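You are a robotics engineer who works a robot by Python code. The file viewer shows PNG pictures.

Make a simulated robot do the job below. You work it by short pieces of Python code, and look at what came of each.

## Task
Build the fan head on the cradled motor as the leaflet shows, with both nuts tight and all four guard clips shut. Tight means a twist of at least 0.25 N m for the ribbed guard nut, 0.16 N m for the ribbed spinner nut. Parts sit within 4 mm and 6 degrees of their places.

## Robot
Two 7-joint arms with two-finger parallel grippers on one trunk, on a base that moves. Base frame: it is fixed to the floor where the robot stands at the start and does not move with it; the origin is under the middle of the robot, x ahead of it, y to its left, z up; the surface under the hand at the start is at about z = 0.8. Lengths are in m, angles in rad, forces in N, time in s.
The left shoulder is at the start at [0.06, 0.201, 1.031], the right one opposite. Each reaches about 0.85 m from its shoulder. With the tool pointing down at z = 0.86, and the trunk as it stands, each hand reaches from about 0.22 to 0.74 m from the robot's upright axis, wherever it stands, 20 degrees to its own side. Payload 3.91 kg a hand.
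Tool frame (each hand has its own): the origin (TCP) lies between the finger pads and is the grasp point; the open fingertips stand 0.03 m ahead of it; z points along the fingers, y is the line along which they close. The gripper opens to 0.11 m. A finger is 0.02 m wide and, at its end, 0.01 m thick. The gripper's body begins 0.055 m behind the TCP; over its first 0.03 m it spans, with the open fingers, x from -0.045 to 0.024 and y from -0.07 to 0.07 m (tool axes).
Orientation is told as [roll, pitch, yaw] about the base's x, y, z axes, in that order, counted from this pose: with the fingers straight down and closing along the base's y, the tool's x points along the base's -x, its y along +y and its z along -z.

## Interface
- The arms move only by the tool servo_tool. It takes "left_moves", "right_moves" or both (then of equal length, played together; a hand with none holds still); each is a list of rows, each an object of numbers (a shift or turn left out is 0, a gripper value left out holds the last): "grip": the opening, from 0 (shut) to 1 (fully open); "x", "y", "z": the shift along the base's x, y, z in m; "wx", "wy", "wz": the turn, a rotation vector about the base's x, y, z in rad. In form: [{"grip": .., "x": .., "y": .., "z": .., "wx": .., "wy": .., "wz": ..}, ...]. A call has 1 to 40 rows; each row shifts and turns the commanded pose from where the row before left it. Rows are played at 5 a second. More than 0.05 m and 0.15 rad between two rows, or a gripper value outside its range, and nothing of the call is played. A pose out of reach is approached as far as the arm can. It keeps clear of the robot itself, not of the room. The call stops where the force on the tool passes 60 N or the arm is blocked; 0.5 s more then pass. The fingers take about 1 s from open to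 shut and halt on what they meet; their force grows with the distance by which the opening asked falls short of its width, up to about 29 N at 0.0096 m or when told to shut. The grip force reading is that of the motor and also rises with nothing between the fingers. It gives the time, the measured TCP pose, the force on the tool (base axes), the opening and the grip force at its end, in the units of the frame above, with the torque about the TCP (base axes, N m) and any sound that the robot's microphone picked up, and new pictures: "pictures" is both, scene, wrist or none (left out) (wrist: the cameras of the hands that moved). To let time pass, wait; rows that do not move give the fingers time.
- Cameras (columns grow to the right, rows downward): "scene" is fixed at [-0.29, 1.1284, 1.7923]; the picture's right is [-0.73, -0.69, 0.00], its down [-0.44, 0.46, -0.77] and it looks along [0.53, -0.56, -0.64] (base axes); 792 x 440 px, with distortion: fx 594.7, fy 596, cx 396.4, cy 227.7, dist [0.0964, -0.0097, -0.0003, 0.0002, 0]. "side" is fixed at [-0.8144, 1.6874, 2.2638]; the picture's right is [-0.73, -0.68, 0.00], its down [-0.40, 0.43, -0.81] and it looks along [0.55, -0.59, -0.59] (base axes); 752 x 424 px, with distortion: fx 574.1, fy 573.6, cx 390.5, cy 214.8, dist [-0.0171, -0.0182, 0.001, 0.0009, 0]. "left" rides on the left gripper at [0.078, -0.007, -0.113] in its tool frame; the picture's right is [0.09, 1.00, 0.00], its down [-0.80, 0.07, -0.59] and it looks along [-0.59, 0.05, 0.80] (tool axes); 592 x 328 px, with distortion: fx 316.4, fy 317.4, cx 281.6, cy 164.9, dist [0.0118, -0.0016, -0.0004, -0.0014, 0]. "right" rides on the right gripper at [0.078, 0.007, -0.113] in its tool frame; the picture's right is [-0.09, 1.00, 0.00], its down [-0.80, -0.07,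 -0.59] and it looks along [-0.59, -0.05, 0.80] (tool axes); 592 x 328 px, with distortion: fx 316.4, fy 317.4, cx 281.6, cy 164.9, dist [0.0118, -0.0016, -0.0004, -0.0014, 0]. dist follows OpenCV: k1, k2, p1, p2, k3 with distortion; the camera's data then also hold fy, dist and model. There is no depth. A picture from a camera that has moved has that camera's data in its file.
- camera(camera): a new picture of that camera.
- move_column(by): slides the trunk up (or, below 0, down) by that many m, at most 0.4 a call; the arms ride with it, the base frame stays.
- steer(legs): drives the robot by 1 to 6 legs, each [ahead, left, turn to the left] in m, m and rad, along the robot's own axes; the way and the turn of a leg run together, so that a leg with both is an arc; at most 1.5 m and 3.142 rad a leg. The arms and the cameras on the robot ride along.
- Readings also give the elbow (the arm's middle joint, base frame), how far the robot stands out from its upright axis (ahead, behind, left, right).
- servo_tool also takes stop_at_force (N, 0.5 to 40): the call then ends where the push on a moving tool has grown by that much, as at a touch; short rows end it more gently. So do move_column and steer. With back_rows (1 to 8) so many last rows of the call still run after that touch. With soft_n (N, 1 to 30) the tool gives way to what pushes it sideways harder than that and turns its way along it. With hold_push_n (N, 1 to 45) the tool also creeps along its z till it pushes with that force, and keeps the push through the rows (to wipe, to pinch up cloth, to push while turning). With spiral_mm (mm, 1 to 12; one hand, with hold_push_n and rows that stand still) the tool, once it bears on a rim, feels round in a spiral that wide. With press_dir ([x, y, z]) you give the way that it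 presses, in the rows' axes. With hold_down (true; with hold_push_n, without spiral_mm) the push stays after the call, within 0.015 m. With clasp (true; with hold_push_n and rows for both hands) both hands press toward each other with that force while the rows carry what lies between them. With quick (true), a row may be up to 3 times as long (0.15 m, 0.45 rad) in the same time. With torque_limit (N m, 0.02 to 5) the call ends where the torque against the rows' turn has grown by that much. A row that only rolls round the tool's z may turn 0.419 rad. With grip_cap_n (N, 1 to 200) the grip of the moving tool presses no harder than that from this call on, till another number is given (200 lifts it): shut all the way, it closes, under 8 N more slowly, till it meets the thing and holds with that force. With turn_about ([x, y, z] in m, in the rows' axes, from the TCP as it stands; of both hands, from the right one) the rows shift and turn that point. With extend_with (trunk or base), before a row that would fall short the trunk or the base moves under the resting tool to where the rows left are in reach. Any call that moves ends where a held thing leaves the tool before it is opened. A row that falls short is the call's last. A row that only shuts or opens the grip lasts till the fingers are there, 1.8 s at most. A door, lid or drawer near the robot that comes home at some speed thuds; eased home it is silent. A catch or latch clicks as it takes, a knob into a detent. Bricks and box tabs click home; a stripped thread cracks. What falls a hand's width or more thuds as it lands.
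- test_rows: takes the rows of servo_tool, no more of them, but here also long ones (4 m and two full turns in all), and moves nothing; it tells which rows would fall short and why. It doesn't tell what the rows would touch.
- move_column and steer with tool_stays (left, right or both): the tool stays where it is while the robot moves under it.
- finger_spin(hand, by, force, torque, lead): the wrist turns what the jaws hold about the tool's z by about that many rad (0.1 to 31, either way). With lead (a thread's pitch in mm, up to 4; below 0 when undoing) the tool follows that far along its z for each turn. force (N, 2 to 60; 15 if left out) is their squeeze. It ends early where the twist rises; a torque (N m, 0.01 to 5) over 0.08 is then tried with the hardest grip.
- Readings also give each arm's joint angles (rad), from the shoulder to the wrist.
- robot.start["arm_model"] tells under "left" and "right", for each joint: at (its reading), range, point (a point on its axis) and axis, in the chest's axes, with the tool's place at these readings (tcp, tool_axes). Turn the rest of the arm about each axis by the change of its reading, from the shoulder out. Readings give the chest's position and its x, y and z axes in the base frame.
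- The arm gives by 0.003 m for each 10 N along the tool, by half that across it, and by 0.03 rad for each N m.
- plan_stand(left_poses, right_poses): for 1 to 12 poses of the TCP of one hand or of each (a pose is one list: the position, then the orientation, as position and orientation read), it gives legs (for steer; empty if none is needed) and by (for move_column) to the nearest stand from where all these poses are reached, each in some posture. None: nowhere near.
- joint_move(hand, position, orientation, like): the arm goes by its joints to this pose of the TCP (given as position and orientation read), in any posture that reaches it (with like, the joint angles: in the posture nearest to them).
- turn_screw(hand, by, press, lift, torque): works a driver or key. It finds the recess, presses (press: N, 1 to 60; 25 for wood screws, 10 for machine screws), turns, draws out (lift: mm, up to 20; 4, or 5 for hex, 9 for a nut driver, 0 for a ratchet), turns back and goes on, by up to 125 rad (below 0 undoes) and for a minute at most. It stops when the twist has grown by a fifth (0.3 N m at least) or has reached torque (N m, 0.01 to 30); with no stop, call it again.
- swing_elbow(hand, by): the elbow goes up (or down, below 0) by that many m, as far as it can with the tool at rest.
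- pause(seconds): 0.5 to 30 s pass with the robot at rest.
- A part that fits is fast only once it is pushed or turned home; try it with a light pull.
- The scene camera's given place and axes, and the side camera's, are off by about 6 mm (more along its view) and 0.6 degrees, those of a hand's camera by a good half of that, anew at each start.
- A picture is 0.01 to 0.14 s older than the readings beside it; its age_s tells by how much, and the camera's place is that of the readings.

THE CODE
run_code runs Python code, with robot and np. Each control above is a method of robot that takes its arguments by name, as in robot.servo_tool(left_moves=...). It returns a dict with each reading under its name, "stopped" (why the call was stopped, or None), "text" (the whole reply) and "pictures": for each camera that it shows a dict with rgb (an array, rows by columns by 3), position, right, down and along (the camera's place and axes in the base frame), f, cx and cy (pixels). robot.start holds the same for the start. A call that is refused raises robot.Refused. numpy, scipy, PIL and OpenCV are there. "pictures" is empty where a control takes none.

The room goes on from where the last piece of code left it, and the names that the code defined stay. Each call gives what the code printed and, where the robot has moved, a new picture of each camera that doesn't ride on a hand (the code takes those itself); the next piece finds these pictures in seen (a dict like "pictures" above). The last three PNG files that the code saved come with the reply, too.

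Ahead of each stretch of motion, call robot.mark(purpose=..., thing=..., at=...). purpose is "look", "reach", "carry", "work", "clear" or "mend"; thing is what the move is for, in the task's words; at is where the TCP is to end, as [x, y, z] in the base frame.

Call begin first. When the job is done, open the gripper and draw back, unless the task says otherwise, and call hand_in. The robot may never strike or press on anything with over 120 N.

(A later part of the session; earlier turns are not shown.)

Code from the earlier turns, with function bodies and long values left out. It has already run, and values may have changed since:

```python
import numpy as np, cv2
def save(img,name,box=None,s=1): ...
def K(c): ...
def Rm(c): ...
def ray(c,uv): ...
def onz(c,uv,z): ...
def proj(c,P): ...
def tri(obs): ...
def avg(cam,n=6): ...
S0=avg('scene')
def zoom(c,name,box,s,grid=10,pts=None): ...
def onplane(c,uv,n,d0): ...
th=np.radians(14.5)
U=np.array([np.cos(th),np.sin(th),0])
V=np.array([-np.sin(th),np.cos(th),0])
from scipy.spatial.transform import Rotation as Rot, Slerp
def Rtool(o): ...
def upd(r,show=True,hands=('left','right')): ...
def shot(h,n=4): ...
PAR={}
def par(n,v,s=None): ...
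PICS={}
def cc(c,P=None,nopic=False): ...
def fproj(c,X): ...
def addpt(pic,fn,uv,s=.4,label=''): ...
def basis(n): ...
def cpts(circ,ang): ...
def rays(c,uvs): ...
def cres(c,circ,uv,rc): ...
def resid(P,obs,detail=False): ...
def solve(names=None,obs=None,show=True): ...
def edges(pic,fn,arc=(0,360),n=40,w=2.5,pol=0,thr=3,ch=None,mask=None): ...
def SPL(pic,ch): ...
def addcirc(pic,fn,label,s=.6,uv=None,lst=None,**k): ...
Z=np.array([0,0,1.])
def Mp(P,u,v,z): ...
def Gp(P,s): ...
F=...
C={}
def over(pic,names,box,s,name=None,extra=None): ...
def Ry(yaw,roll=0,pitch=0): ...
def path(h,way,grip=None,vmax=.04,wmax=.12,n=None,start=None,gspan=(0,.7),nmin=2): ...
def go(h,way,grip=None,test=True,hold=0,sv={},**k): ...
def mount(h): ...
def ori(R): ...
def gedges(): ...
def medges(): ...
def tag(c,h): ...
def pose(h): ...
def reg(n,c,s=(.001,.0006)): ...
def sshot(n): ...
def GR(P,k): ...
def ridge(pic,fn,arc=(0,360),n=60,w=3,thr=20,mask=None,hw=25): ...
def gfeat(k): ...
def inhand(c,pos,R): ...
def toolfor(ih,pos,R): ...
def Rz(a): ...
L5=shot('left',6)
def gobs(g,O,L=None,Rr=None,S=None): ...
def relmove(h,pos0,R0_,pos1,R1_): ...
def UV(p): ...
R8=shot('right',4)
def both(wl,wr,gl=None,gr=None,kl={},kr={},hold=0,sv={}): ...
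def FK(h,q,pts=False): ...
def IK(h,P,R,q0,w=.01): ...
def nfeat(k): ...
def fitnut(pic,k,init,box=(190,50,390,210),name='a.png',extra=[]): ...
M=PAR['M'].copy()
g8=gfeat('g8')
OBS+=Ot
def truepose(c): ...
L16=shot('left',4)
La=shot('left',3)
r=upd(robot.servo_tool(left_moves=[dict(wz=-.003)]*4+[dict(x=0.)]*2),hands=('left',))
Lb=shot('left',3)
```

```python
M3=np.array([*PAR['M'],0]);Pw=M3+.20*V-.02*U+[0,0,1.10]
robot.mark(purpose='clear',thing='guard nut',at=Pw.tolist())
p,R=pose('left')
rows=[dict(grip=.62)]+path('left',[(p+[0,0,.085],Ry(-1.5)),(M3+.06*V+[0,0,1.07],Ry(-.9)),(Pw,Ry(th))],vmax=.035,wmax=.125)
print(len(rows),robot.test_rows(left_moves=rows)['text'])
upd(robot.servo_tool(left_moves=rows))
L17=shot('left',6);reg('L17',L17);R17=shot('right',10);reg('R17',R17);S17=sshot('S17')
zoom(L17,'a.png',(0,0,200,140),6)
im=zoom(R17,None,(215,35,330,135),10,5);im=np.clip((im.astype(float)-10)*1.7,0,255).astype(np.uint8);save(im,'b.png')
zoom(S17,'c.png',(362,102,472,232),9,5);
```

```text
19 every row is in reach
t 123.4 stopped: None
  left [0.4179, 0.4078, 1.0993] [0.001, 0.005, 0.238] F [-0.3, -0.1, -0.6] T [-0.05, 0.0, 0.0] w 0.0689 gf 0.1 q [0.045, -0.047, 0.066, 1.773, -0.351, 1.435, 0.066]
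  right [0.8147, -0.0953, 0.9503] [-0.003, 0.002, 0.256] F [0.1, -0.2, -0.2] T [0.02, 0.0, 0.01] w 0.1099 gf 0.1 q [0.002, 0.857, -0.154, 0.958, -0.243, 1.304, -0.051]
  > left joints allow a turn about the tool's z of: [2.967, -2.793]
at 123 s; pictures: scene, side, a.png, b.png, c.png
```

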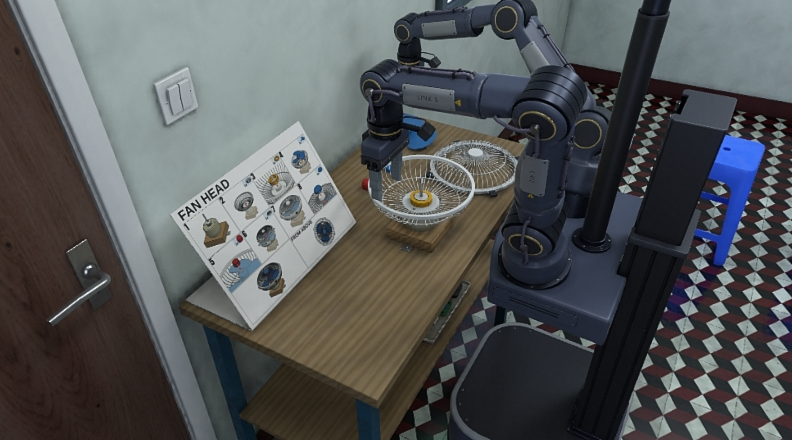

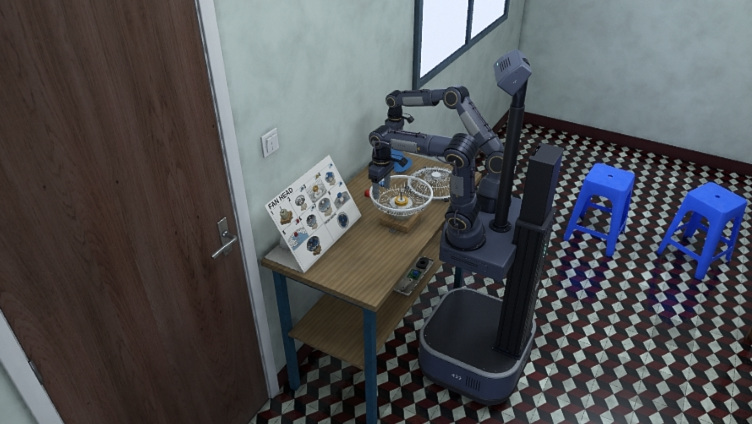

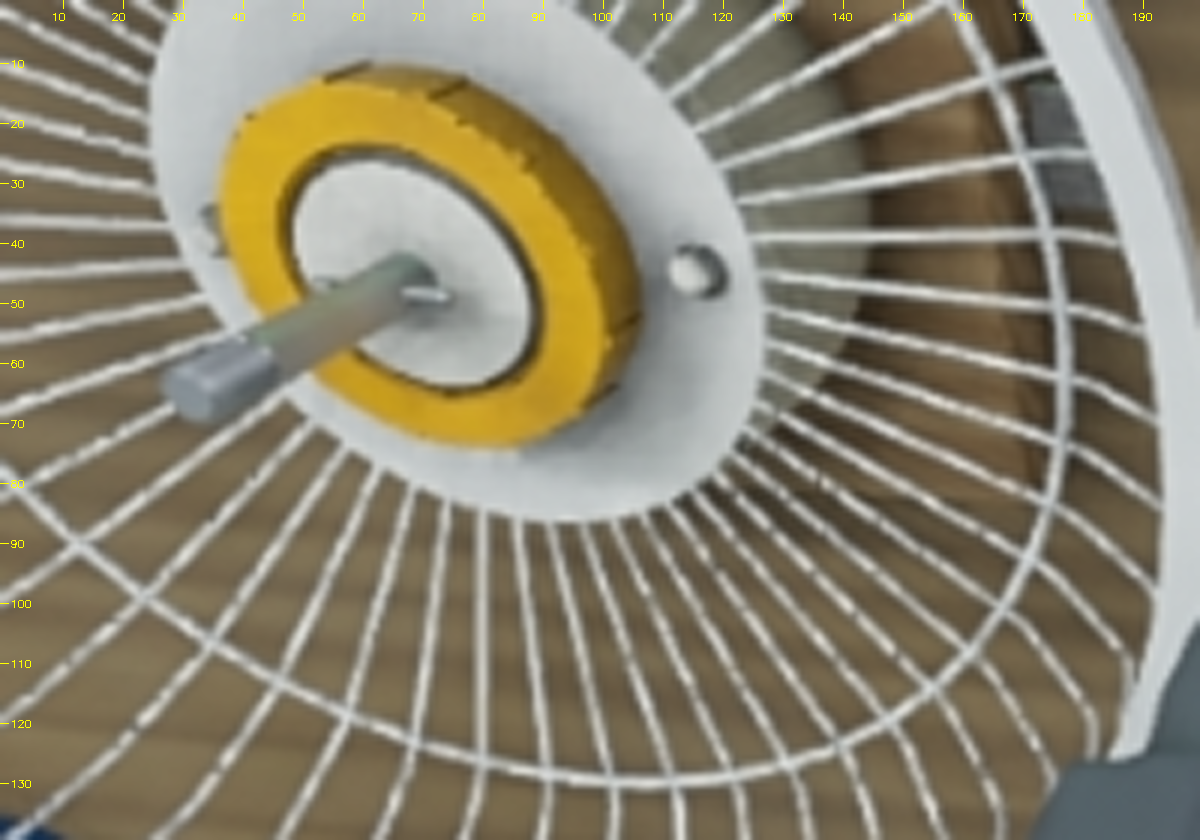

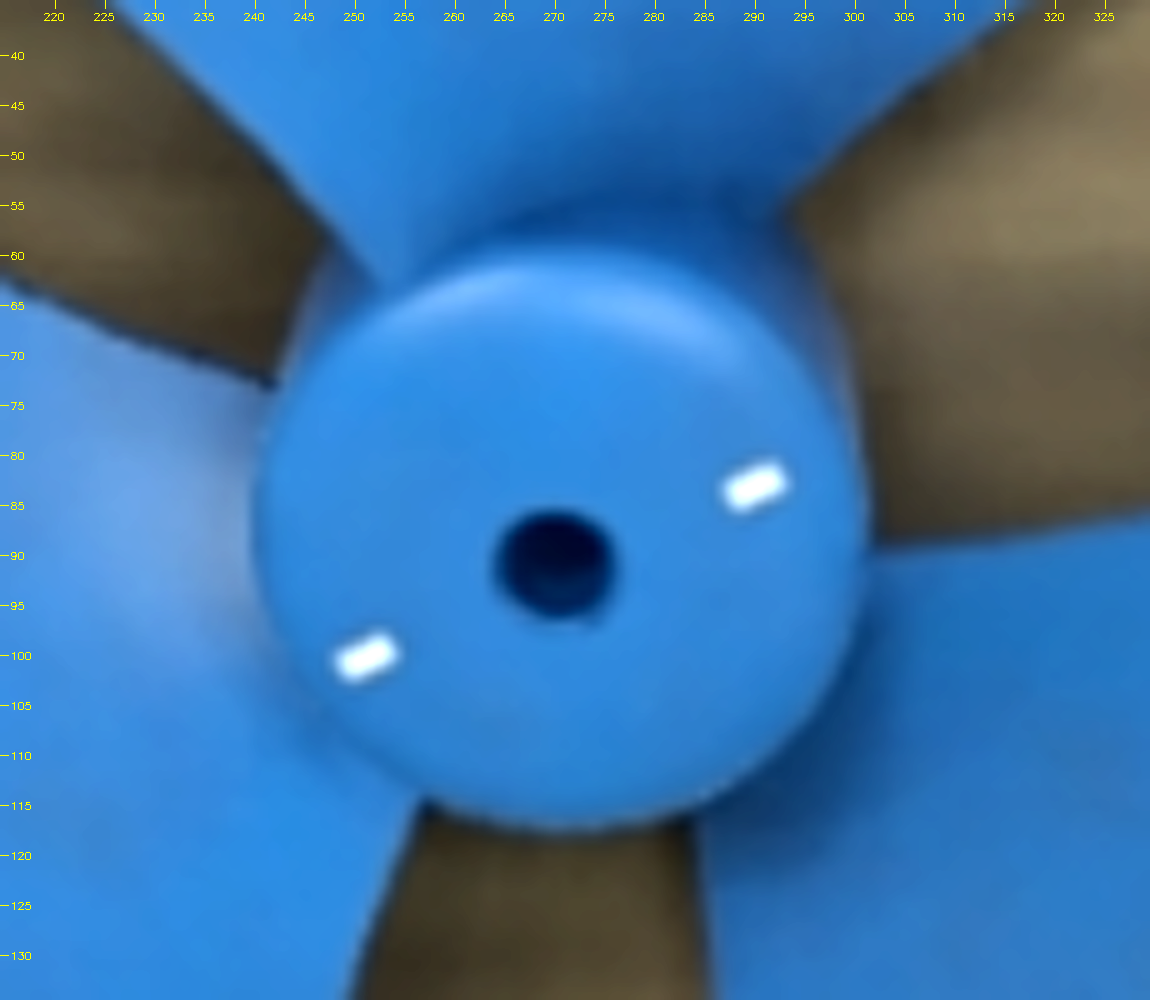

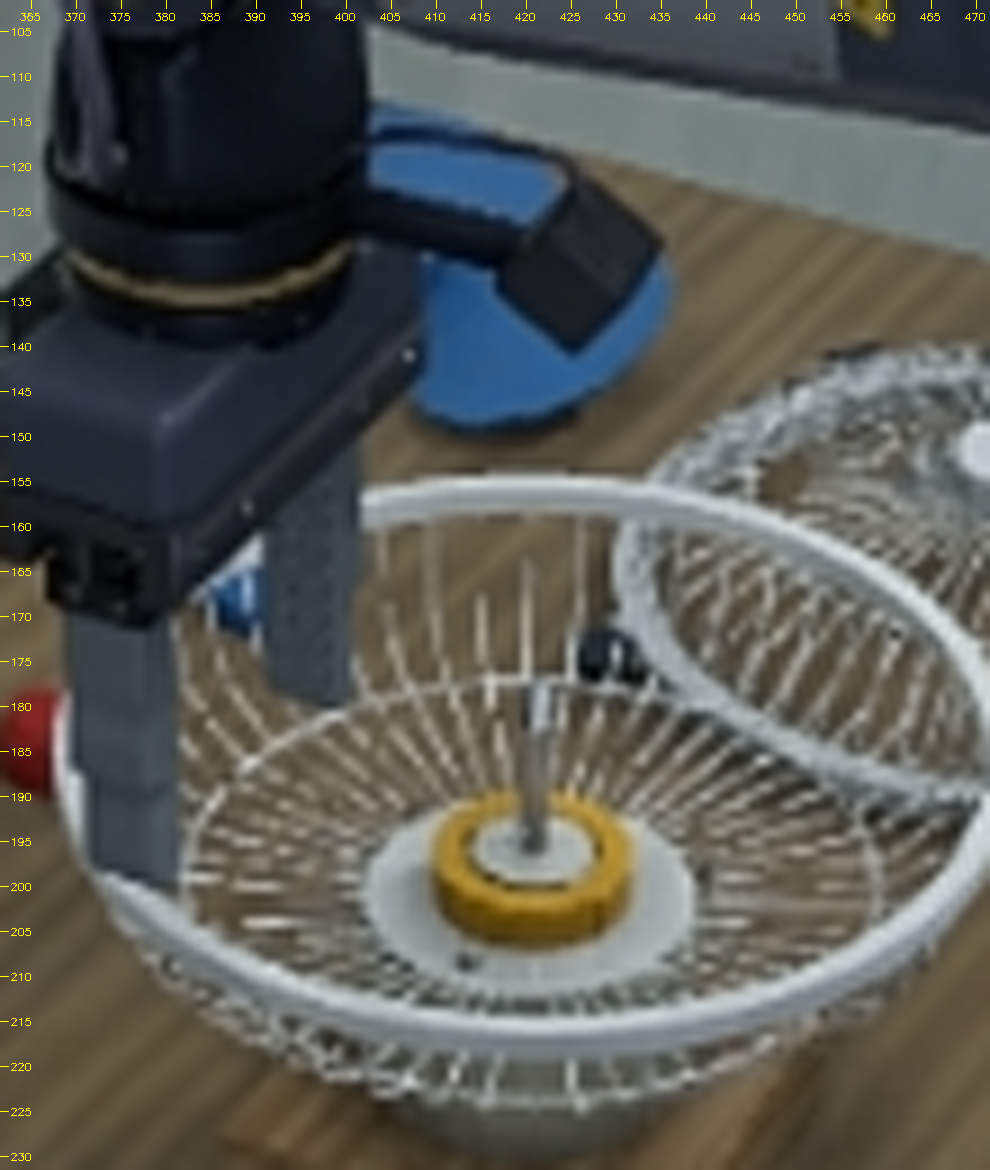

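```python
par('B',[.832,-.099,.835]);par('byaw',[2.15]);par('bm',[.017])
def Bp(P,s): a=P['byaw'][0];return P['B']+s*P['bm'][0]*np.array([np.cos(a),np.sin(a),0])
OB=[]
for pic,d in {'R17':{0:(270.1,91.2),1:(290,83),-1:(251.1,100.2)},'S0':{0:(404.7,126.8),1:(404,129),-1:(405.2,123.9)}}.items():
    for s,uv in d.items(): OB.append(('pt',pic,(lambda P,s=s:Bp(P,s)),np.array(uv),.4,'b%d'%s))
solve(['B','byaw','bm'],OB);resid(PAR,OB,True)
c=cc(R17);B=PAR['B']
for uv in [(239.8,86),(301.6,87),(271,117.3),(270,59.5),(264,91),(276,91)]:
    print(uv,[np.linalg.norm((onz(c,uv,B[2]-dz)-B)[:2]).round(4) for dz in (0,.003,.006)])
def oncyl(c,uv,C0,r):
    d=ray(c,uv);o=c['position']-C0;a=d[:2]@d[:2];b=2*o[:2]@d[:2];k=o[:2]@o[:2]-r*r;D=b*b-4*a*k
    if D<0:return None
    return [(np.degrees(np.arctan2(X[1],X[0])).round(0),X[2].round(4)) for X in (o+d*(-b-np.sqrt(D))/2/a,o+d*(-b+np.sqrt(D))/2/a)]
for uv in [(253.5,64.5),(292.5,55.5),(275,54.5),(302,90),(257,114.5),(242,73.5),(284,116)]: print(uv,oncyl(c,uv,B,.0235))
cS=cc(S0)
for uv in [(400,130.5),(407.5,139.5),(411.5,127.5),(403,139.5),(401.5,124.5),(397.3,136)]: print('S',uv,oncyl(cS,uv,B,.0235))
# top view of blade outline
def topview(c,C0,z,half=.13,px=900):
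    g=(np.arange(px)+.5)/px*2*half-half;X,Yy=np.meshgrid(g,g)
    P=np.array([C0[0],C0[1],z])+np.outer(-Yy.ravel(),U)+np.outer(-X.ravel(),V)
    uv=fproj(c,P).astype(np.float32).reshape(px,px,2);return cv2.remap(c['rgb'],uv[...,0],uv[...,1],cv2.INTER_CUBIC)
save(topview(c,B,B[2]-.015),'a.png')
save(np.ascontiguousarray(zoom(R8,None,(425,92,485,145),16,0)[::-1,::-1]),'b.png')
save(np.ascontiguousarray(zoom(L5,None,(0,100,130,230),7,0)[::-1,::-1]),'c.png')
```

```text
B [ 0.8359 -0.1004  0.8345] +- [0.4 0.2 0.9]
byaw [2.1741] +- [13.3]
bm [0.0165] +- [0.2]
R17 b0 [0.1 0.4]
R17 b1 [-0.1 -0.2]
R17 b-1 [-0.  -0.1]
S0 b0 [-0.  -0.2]
S0 b1 [-0.1  0.2]
S0 b-1 [0.2 0.1]
(239.8, 86) [np.float64(0.0232), np.float64(0.0234), np.float64(0.0237)]
(301.6, 87) [np.float64(0.0241), np.float64(0.0241), np.float64(0.0242)]
(271, 117.3) [np.float64(0.0218), np.float64(0.0234), np.float64(0.025)]
(270, 59.5) [np.float64(0.0243), np.float64(0.0233), np.float64(0.0223)]
(264, 91) [np.float64(0.0047), np.float64(0.005), np.float64(0.0055)]
(276, 91) [np.float64(0.0045), np.float64(0.0045), np.float64(0.0048)]
(253.5, 64.5) [(np.float64(-141.0), np.float64(-0.0008)), (np.float64(-50.0), np.float64(-0.0952))]
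(292.5, 55.5) [(np.float64(141.0), np.float64(-0.0372)), (np.float64(70.0), np.float64(-0.1237))]
(275, 54.5) [(np.float64(-179.0), np.float64(-0.0149)), (np.float64(10.0), np.float64(-0.1656))]
(302, 90) None
(257, 114.5) [(np.float64(-161.0), np.float64(0.0823)), (np.float64(-19.0), np.float64(-0.0025))]
(242, 73.5) None
(284, 116) [(np.float64(164.0), np.float64(0.0801)), (np.float64(36.0), np.float64(-0.0006))]
S (400, 130.5) [(np.float64(94.0), np.float64(-0.0034)), (np.float64(-7.0), np.float64(-0.0247))]
S (407.5, 139.5) [(np.float64(155.0), np.float64(-0.034)), (np.float64(-71.0), np.float64(-0.0602))]
S (411.5, 127.5) [(np.float64(-161.0), np.float64(0.0021)), (np.float64(-115.0), np.float64(-0.0085))]
S (403, 139.5) [(np.float64(120.0), np.float64(-0.0333)), (np.float64(-34.0), np.float64(-0.0609))]
S (401.5, 124.5) [(np.float64(108.0), np.float64(0.0196)), (np.float64(-21.0), np.float64(-0.0047))]
S (397.3, 136) None
at 123 s; pictures: a.png, b.png, c.png
```

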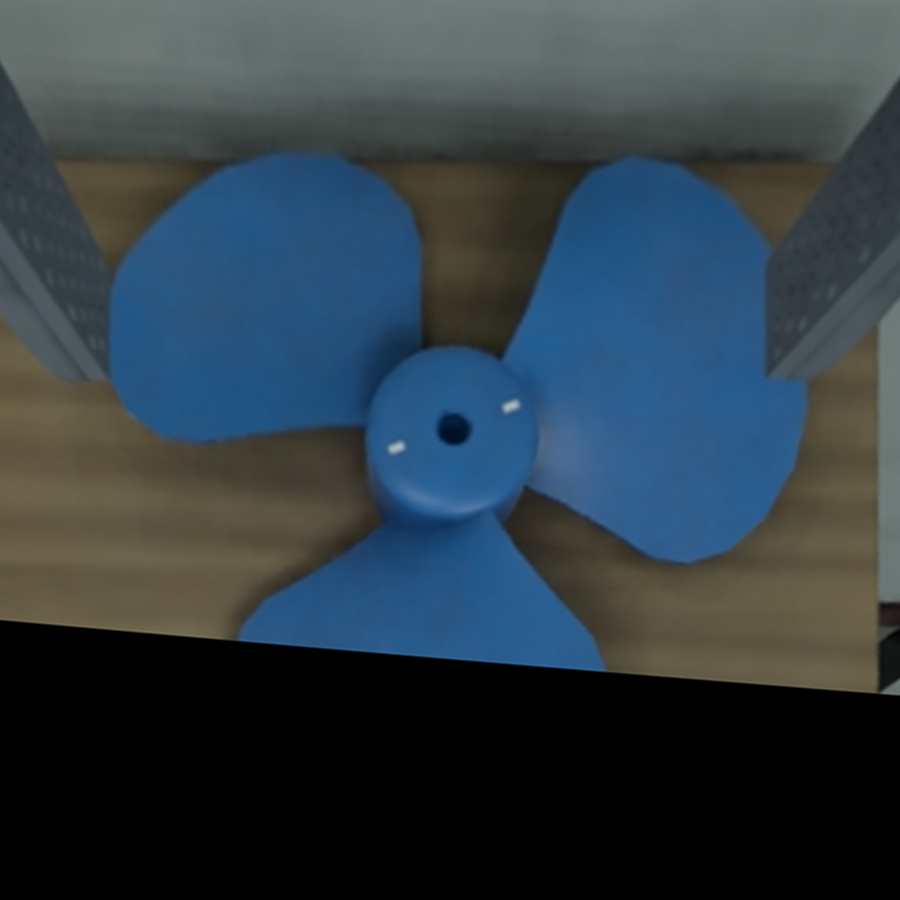

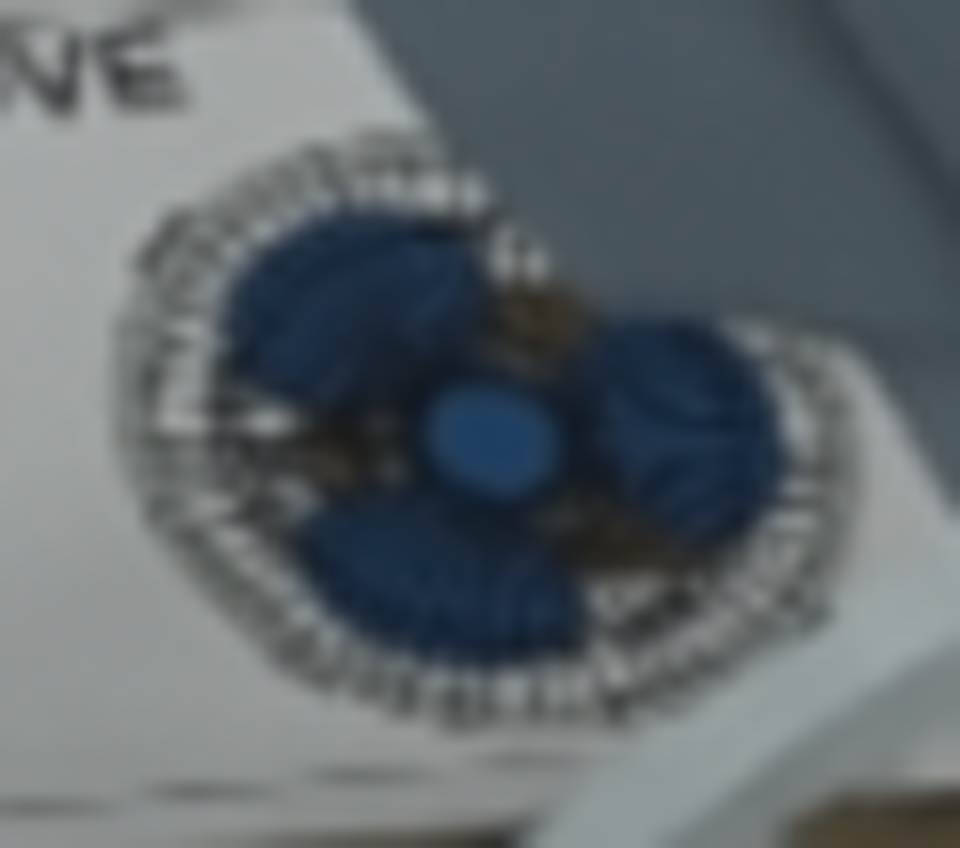

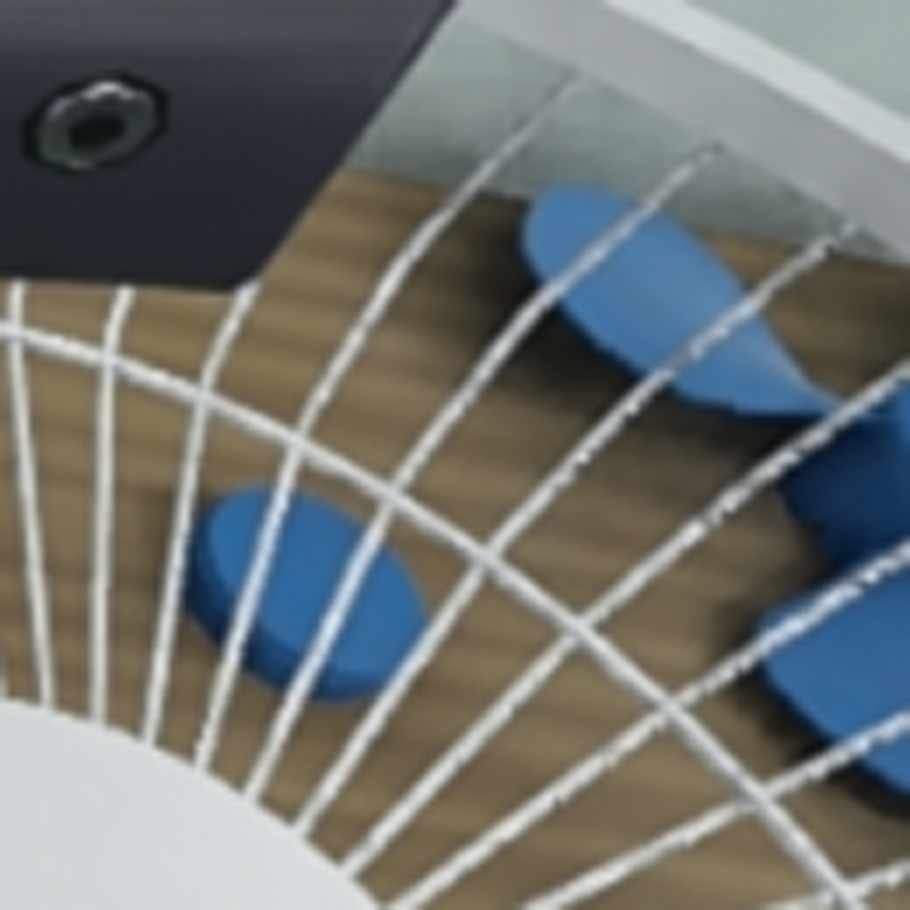

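```python
by=np.radians(32);Rb=Ry(by);Pg=PAR['B']+.004*Rb[:,0]+[0,0,.021]
robot.mark(purpose='reach',thing='blade',at=Pg.tolist())
go('right',[(Pg+[0,0,.018],Rb)],.55,vmax=.02,wmax=.08,gspan=(0,.6),hold=1)
R18=shot('right',8);reg('R18',R18);print(R18['tp'])
c=cc(R18);im=zoom(R18,None,(185,45,385,195),6,10,fproj(c,[Bp(PAR,s) for s in(-1,0,1)]));save(np.clip((im.astype(float)-10)*1.6,0,255).astype(np.uint8),'a.png')
```

```text
t 125.0 stopped: None
  right [0.8313, -0.1016, 0.8729] [0.004, 0.006, 0.556] F [0.0, -0.6, 1.2] T [-0.02, -0.01, 0.03] w 0.0607 gf 0.1 q [0.094, 0.995, -0.096, 0.92, -0.284, 1.196, -0.354]
  > right joints allow a turn about the tool's z of: [3.665, -2.793]
[ 0.83145661 -0.10242335  0.87249876]
at 125 s; pictures: scene, side, a.png
```

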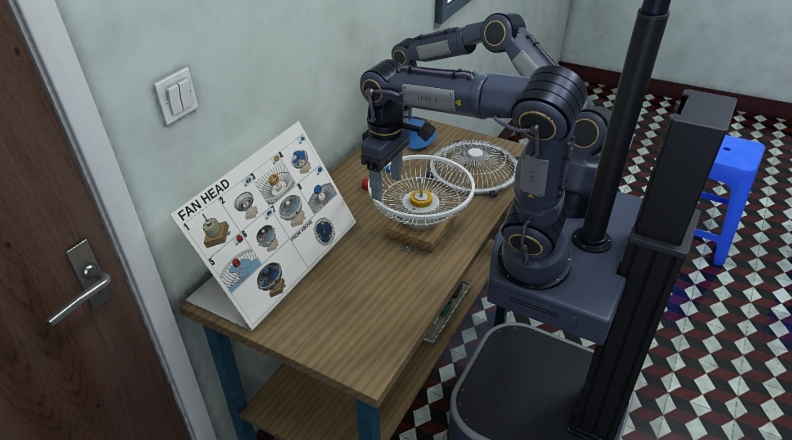

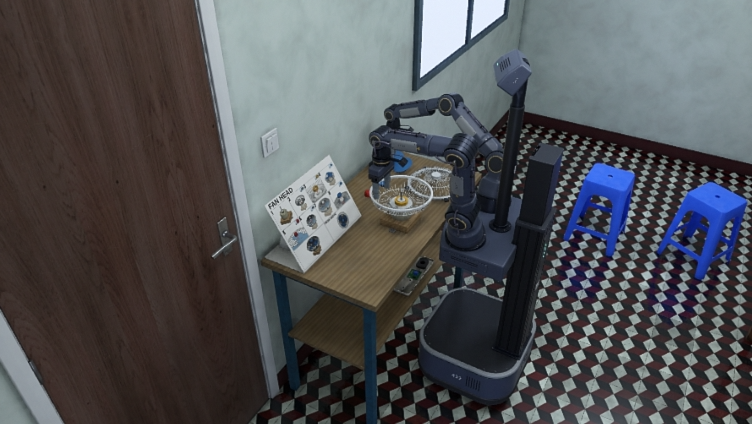

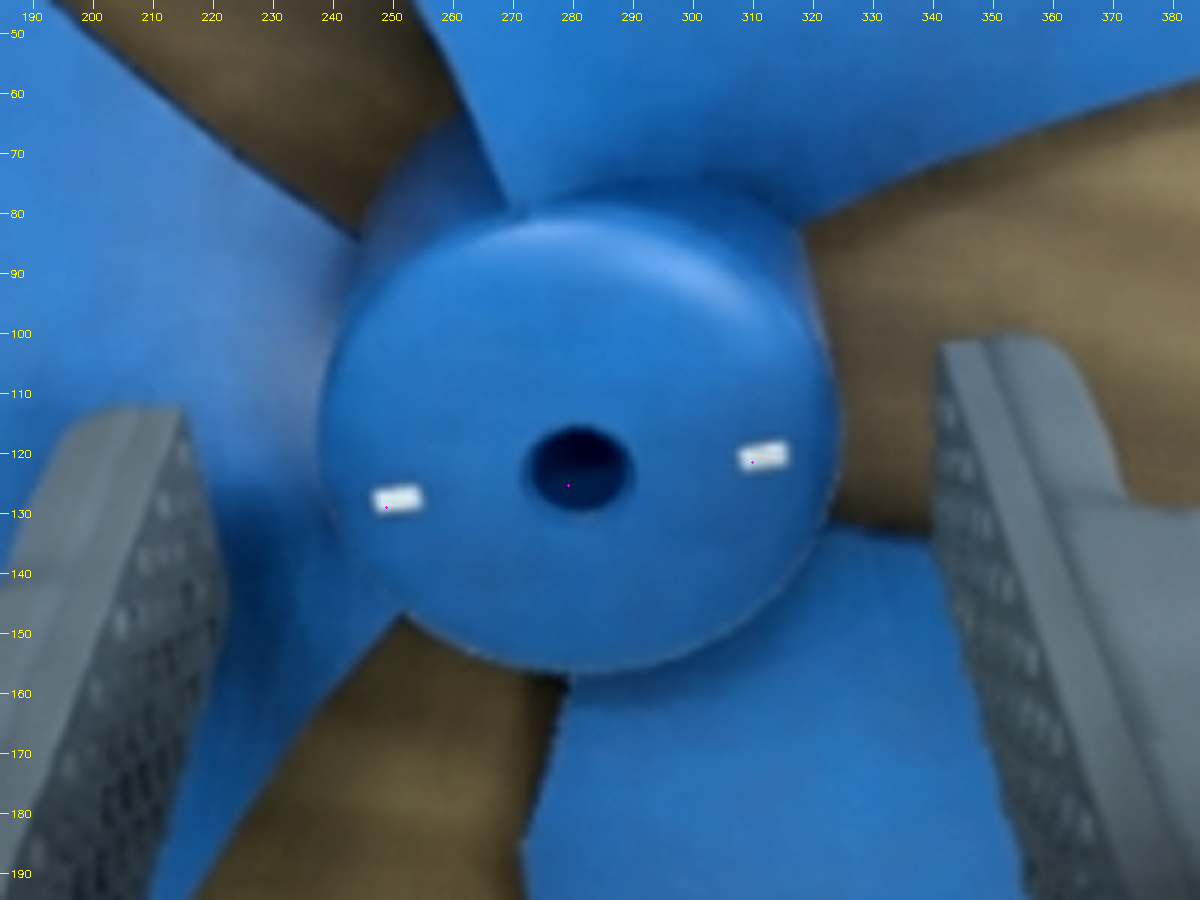

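```python
for s,uv in {0:(281,123.2),1:(311.6,120.3),-1:(250.7,127.6)}.items(): OB.append(('pt','R18',(lambda P,s=s:Bp(P,s)),np.array(uv),.4,'b%d'%s))
OB[0][3][:]=(270.1,91.5)
Ot=[('pt','L17',F['tip'],np.array([30.3,65.3]),.5,'tip')]
addcirc('L17',g8['ring'],'ring',uv=ridge('L17',g8['ring'],thr=10,w=3,n=90,mask=lambda p:p[0]>160 and p[1]>120 or p[1]>180),s=.4,lst=Ot)
addcirc('L17',C['collar'],'collar',pol=-1,arc=(0,360),n=30,thr=15,w=2,lst=Ot,s=.6)
OBS+=OB+Ot;solve(show=False);resid(PAR,OB+Ot,True)
for k in ['B','byaw','bm','M','mz','cam_right','cam_left','pic_R18']:print(k,PAR[k].round(4))
tp,tR=truepose(R18);print(tp,tR.T@(PAR['B']-tp))
c=cc(R18);B=PAR['B']
for uv in [(323,132),(339,134.5),(251.5,146.5),(235,165),(270,80),(257,50)]:
    for dz in(-.002,-.005):
        X=onz(c,uv,B[2]+dz);print(uv,dz,(tR.T@(X-tp)).round(4),np.degrees(np.arctan2(*(X-B)[1::-1])).round(1),np.linalg.norm((X-B)[:2]).round(4))
```

```text
R17 b0 [0.1 0.1]
R17 b1 [-0.  -0.1]
R17 b-1 [ 0.  -0.2]
S0 b0 [-0.  -0.2]
S0 b1 [-0.1  0.2]
S0 b-1 [0.2 0.1]
R18 b0 [-0.1  0.6]
R18 b1 [ 0.  -0.2]
R18 b-1 [-0.  -0.2]
L17 tip [1.1 0.1]
L17 ring ('n', 44, 'mean', np.float64(0.01), 'sd', np.float64(0.07))
L17 collar ('n', 27, 'mean', np.float64(0.01), 'sd', np.float64(0.12))
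B [ 0.8352 -0.1001  0.8347]
byaw [2.1716]
bm [0.0164]
M [0.487  0.2186]
mz [0.8903 0.9112 0.9657 0.9001 0.8319]
cam_right [ 0.0013 -0.0007  0.0006  0.0012 -0.0014  0.0014]
cam_left [ 0.0007  0.0019  0.0048 -0.0032  0.0002 -0.0062]
pic_R18 [-0.0002 -0.0002 -0.     -0.0004  0.0004  0.    ]
[ 0.83198903 -0.10261134  0.87273607] [-0.00428029  0.00031456  0.03802473]
(323, 132) -0.002 [-0.0126  0.0229  0.0401] 101.7 0.024
(323, 132) -0.005 [-0.0144  0.0232  0.0431] 98.1 0.025
(339, 134.5) -0.002 [-0.015   0.0317  0.0401] 103.0 0.0332
(339, 134.5) -0.005 [-0.0168  0.0322  0.0431] 100.4 0.0342
(251.5, 146.5) -0.002 [-0.0184 -0.0178  0.0399] -20.3 0.0229
(251.5, 146.5) -0.005 [-0.0203 -0.0183  0.0429] -17.5 0.0245
(235, 165) -0.002 [-0.0303 -0.0294  0.0398] -16.9 0.0395
(235, 165) -0.005 [-0.0325 -0.0301  0.0428] -15.4 0.0415
(270, 80) -0.002 [ 0.0195 -0.003   0.0401] -140.3 0.024
(270, 80) -0.005 [ 0.0183 -0.0032  0.0431] -139.4 0.0229
(257, 50) -0.002 [ 0.0344 -0.0074  0.0402] -136.9 0.0395
(257, 50) -0.005 [ 0.0335 -0.0077  0.0432] -136.2 0.0387
at 125 s; pictures: none, as the robot has not moved
```

```python
D=Rb@tR.T;w=Rot.from_matrix(D).as_rotvec();print(w)
rows=[dict(z=-.005,wx=float(w[0]),wy=float(w[1]),wz=float(w[2])),dict(z=-.005),dict(z=-.005),dict(z=-.0022)]
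r=upd(robot.servo_tool(right_moves=rows,stop_at_force=4),hands=('right',))
if r['stopped'] is None:
    r=upd(robot.servo_tool(right_moves=[dict(grip=.25)]),hands=('right',))
R19=shot('right',8);reg('R19',R19);print(R19['tp'])
c=cc(R19);im=zoom(R19,None,(185,45,385,195),6,10,fproj(c,[Bp(PAR,s) for s in(-1,0,1)]));save(np.clip((im.astype(float)-10)*1.6,0,255).astype(np.uint8),'a.png')
```

```text
[-0.00027587 -0.00635422  0.00262074]
t 126.1 stopped: None
  right [0.8318, -0.1023, 0.8573] [-0.004, -0.005, 0.554] F [-1.0, -0.3, 1.4] T [-0.05, 0.0, 0.0] w 0.0607 gf 0.1 q [0.099, 1.014, -0.099, 0.935, -0.288, 1.148, -0.349]
  > right joints allow a turn about the tool's z of: [3.665, -2.793]
t 127.0 stopped: None
  right [0.8323, -0.1006, 0.8559] [-0.002, -0.003, 0.563] F [-1.0, 0.1, 1.5] T [0.0, 0.01, -0.02] w 0.0463 gf 28.8 q [0.099, 1.014, -0.098, 0.939, -0.29, 1.147, -0.356]
  > right joints allow a turn about the tool's z of: [3.665, -2.793]
[ 0.83316808 -0.10149912  0.85618421]
at 127 s; pictures: scene, side, a.png
```

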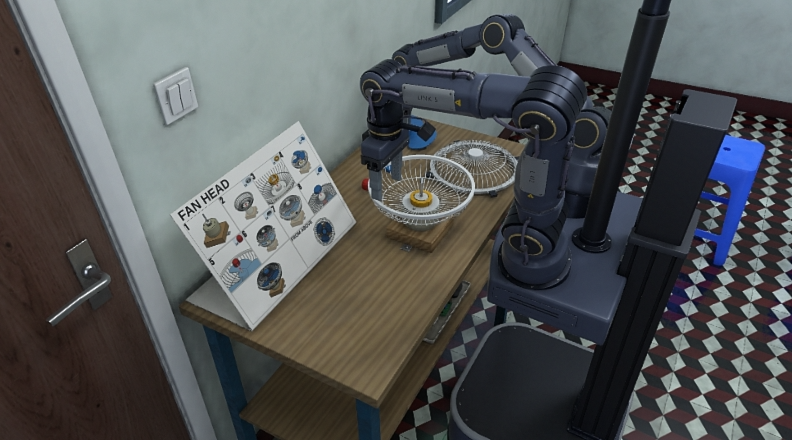

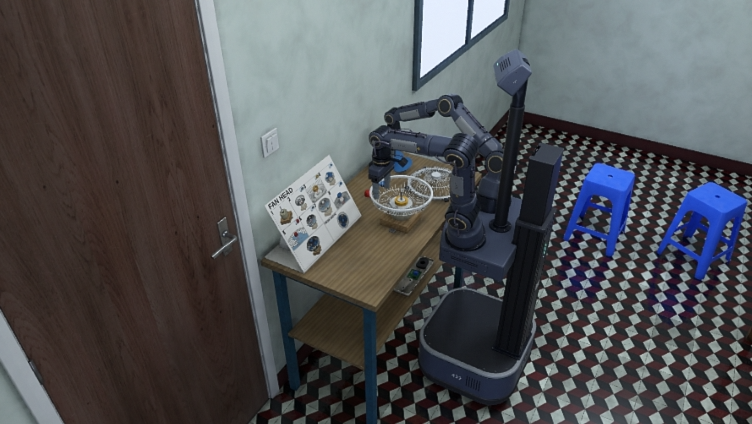

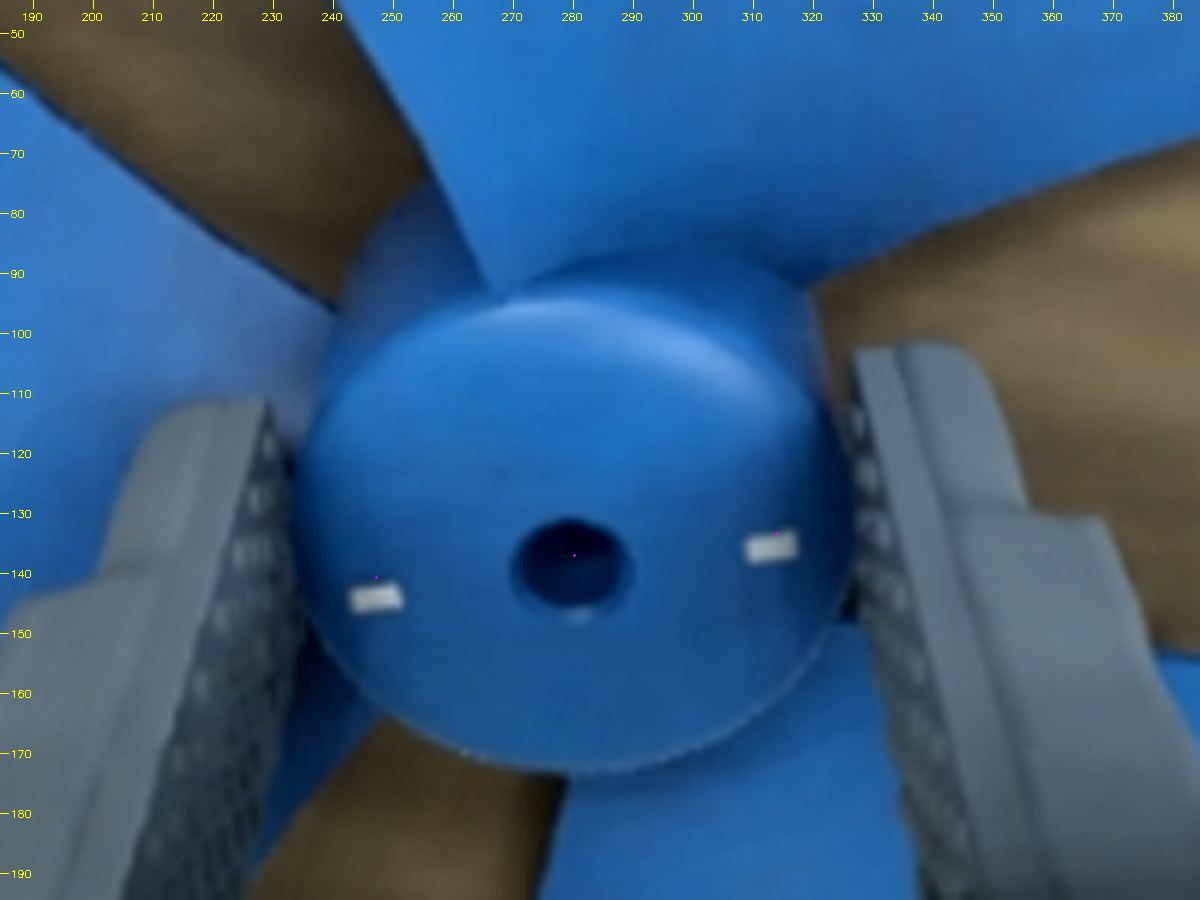

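```python
def hubin(c,m1,m2,z=None):
    """hub top centre and slot direction in the tool frame from the two marks (hub square to the table when gripped)"""
    c0=cc(c,nopic=True)
    def at(zz): return [c['tR'].T@(onplane(c0,m,c['tR'][:,2],c['tR'][:,2]@c['tp']+zz)-c['tp']) for m in(m1,m2)]
    a,b=at(.0215);s=np.linalg.norm(a-b)/2;zfit=(.0215+.1132+.0011)*PAR['bm'][0]/s-.1132-.0011
    a,b=at(z or .0215);return (a+b)/2,(a-b)/np.linalg.norm(a-b),zfit
hb,hd,zf=hubin(R19,(313,135.6),(247.2,144.2));print(hb.round(4),hd.round(4),zf,R19['tp'][2]-PAR['B'][2])
nz=R19['tR'].T@Z;hd=hd-nz*(hd@nz);IB=(hb,np.array([hd,np.cross(nz,hd),nz]).T)
M=PAR['M'].copy();ty=PAR['myaw'][0]+np.pi/2
end=toolfor(IB,[*M,1.010],Rz(ty));print(end[0],ori(end[1]))
robot.mark(purpose='carry',thing='blade',at=[float(end[0][0]),float(end[0][1]),.971])
p,R=pose('right')
go('right',[(p+[-.01,.005,.06],R),([.72,.0,1.02],Ry(.42)),(end[0]+[.05,-.045,.018],Ry(.26)),(end[0]+[0,0,.006],end[1]),end],vmax=.035,hold=2)
R20=shot('right',8);reg('R20',R20);L20=shot('left',8);reg('L20',L20);print(R20['tp'])
over('R20',[g8['ring'],g8['plate'],g8['rimo']],(80,0,480,200),3,'a.png');over('L20',[g8['ring'],g8['plate'],C['collar']],(0,0,220,200),5,'b.png',[F['tip'](PAR)]);
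```

```text
[-0.0041 -0.0002  0.0215] [ 0.0625  0.998  -0.    ] 0.021866093886315597 0.02149342679852473
[0.48291299 0.21809678 1.0314842 ] [-0.00250978 -0.00371767  0.18969477]
t 131.9 stopped: None
  right [0.4805, 0.219, 1.031] [0.0, 0.001, 0.188] F [-0.1, 0.4, -0.9] T [0.0, -0.02, 0.04] w 0.0463 gf 28.6 q [-0.869, 0.66, -0.035, 1.51, -0.222, 1.243, 0.995]
  > right joints allow a turn about the tool's z of: [2.967, -4.538]
[0.48015847 0.21797669 1.03061808]
at 132 s; pictures: scene, side, a.png, b.png
```

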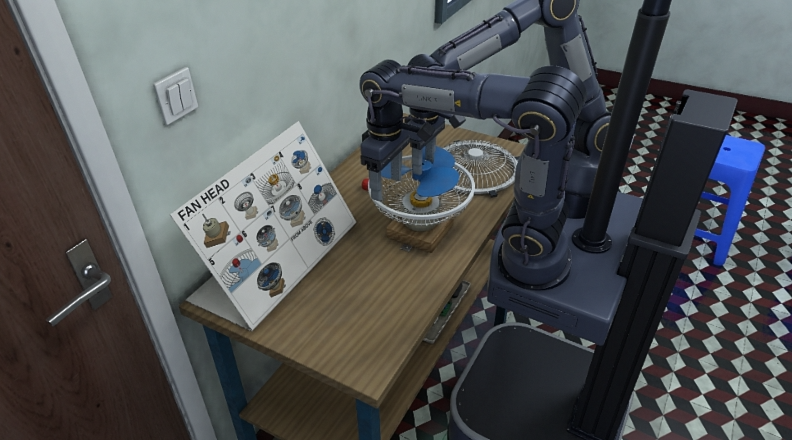

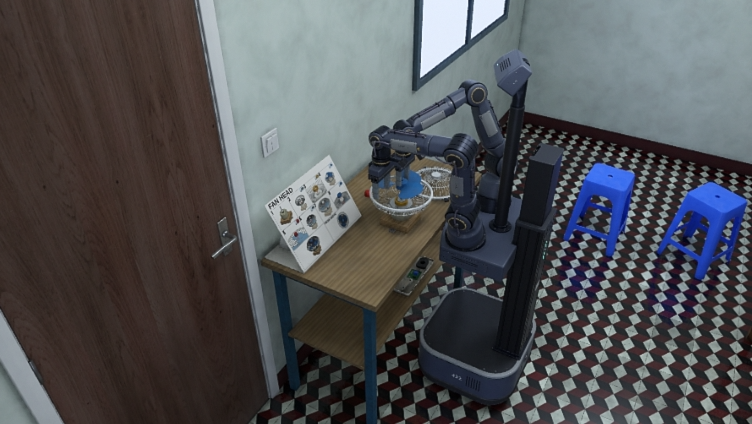

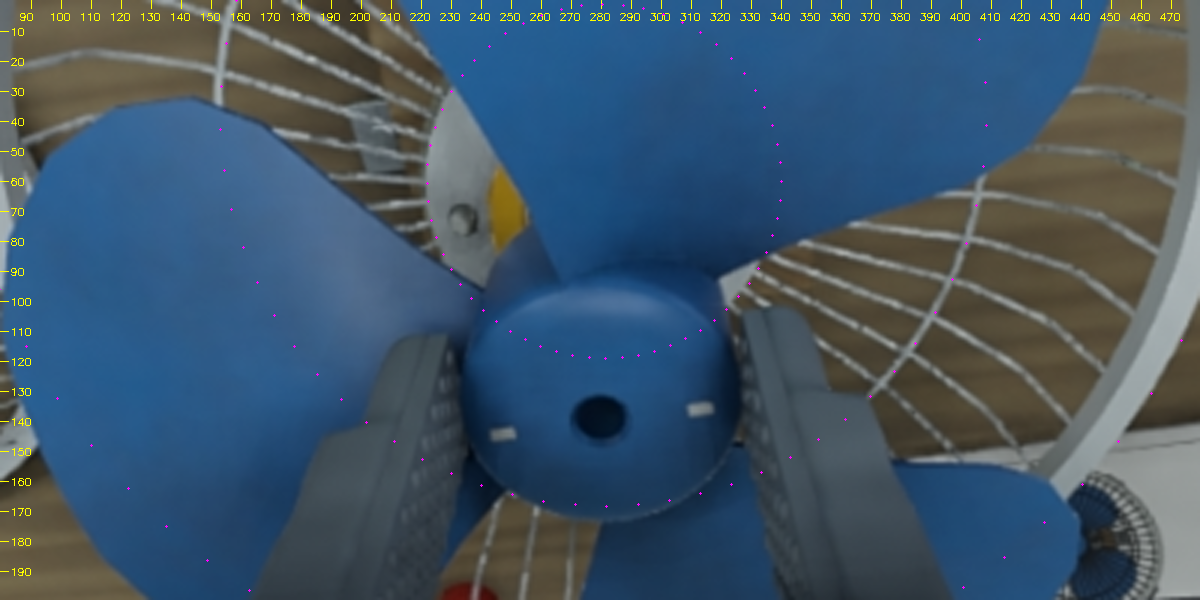

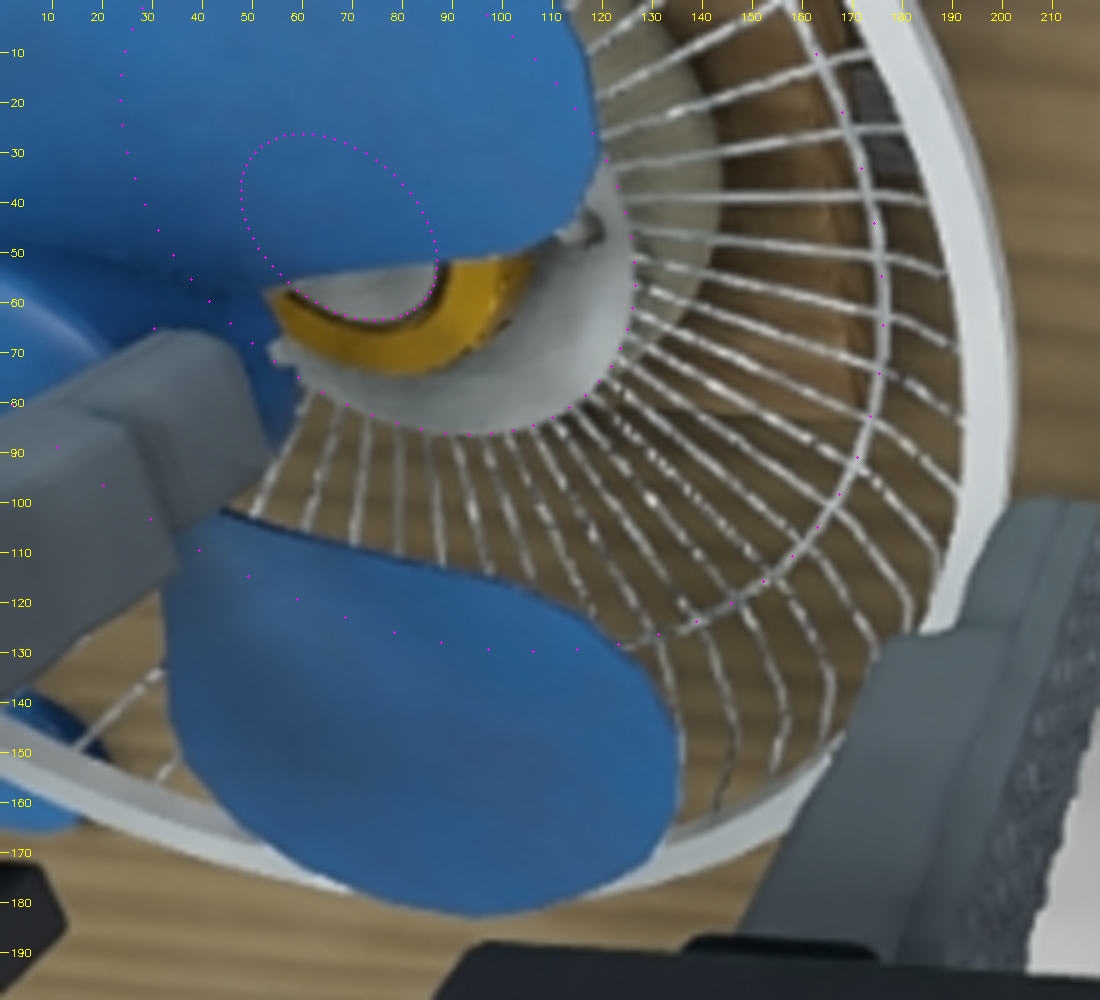

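```python
zoom(R20,'a.png',(215,50,335,155),10,5)
Ot=[('pt','R20',F['pinR'],np.array([233.7,73.6]),.5,'pinR')]
blue=lambda c:(lambda p:(lambda a:a[...,2].max()-a[...,0].min()>0 and ((a[...,2]-a[...,0])>35).any())(c['rgb'][max(0,int(p[1])-4):int(p[1])+5,max(0,int(p[0])-4):int(p[0])+5].astype(int)))
addcirc('R20',g8['ring'],'ring',uv=ridge('R20',g8['ring'],thr=10,w=3,n=180,mask=lambda p:p[1]>130 or blue(R20)(p)),s=.4,lst=Ot)
addcirc('R20',g8['plate'],'plate',pol=-1,arc=(235,290),n=14,thr=15,w=3,lst=Ot,s=1)
addcirc('R20',g8['rimo'],'rimo',pol=-1,arc=(60,105),n=14,thr=15,w=3,lst=Ot,s=.8)
OBS+=Ot;solve(show=False);resid(PAR,Ot,True)
for k in ['M','mz','g8','cam_right','pic_R20']:print(k,PAR[k].round(4))
tp,tR=truepose(R20);hb,hd,zf=hubin(R20,(313.2,135.8),(247.3,144.2));print(tp,hb)
top=tp+tR@hb;n=tR@nz;bot=top-.036*n;dd=tR@hd;print(top.round(4),bot.round(4),n.round(4),np.arctan2(dd[1],dd[0]),PAR['myaw']+np.pi/2)
# cross pin direction and height
for nm,a,b in [('L14',(271,126.8),(307,140.7)),('L15',(269.5,132),(306.3,146.3))]:
    c=cc(PICS[nm])
    for z in(.917,.919):
        A=onz(c,a,z);Bq=onz(c,b,z);print(nm,z,((A+Bq)/2).round(4),np.arctan2(*(Bq-A)[1::-1])%np.pi,np.linalg.norm(A-Bq))
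```

```text
R20 pinR [-0.4  0.8]
R20 ring ('n', 24, 'mean', np.float64(-0.04), 'sd', np.float64(0.1))
R20 plate ('n', 12, 'mean', np.float64(-0.13), 'sd', np.float64(0.37))
R20 rimo ('n', 10, 'mean', np.float64(0.14), 'sd', np.float64(0.21))
M [0.4869 0.2186]
mz [0.8903 0.9112 0.9657 0.8998 0.8318]
g8 [ 4.8710e-01  2.1910e-01  8.9540e-01 -3.0000e-04  2.5000e-03  1.8218e+00]
cam_right [ 0.0014 -0.0006  0.0004  0.0012 -0.0013  0.0015]
pic_R20 [-0.0003  0.0001 -0.0001  0.0001  0.0004  0.0003]
[0.48072007 0.21811046 1.03061146] [-0.00413075 -0.00012211  0.0215    ]
[0.4848 0.2188 1.0091] [0.4846 0.2188 0.9731] [ 0.0047 -0.0017  1.    ] 1.8182934074785997 [1.82235593]
L14 0.917 [0.4874 0.2207 0.917 ] 1.8535647853971395 0.020226764867392017
L14 0.919 [0.4866 0.2198 0.919 ] 1.8535647853971373 0.01993629300111928
L15 0.917 [0.4863 0.2168 0.917 ] 1.8632082370988556 0.020347472065074475
L15 0.919 [0.4872 0.2176 0.919 ] 1.863208237098855 0.020045808676350554
at 132 s; pictures: a.png
```

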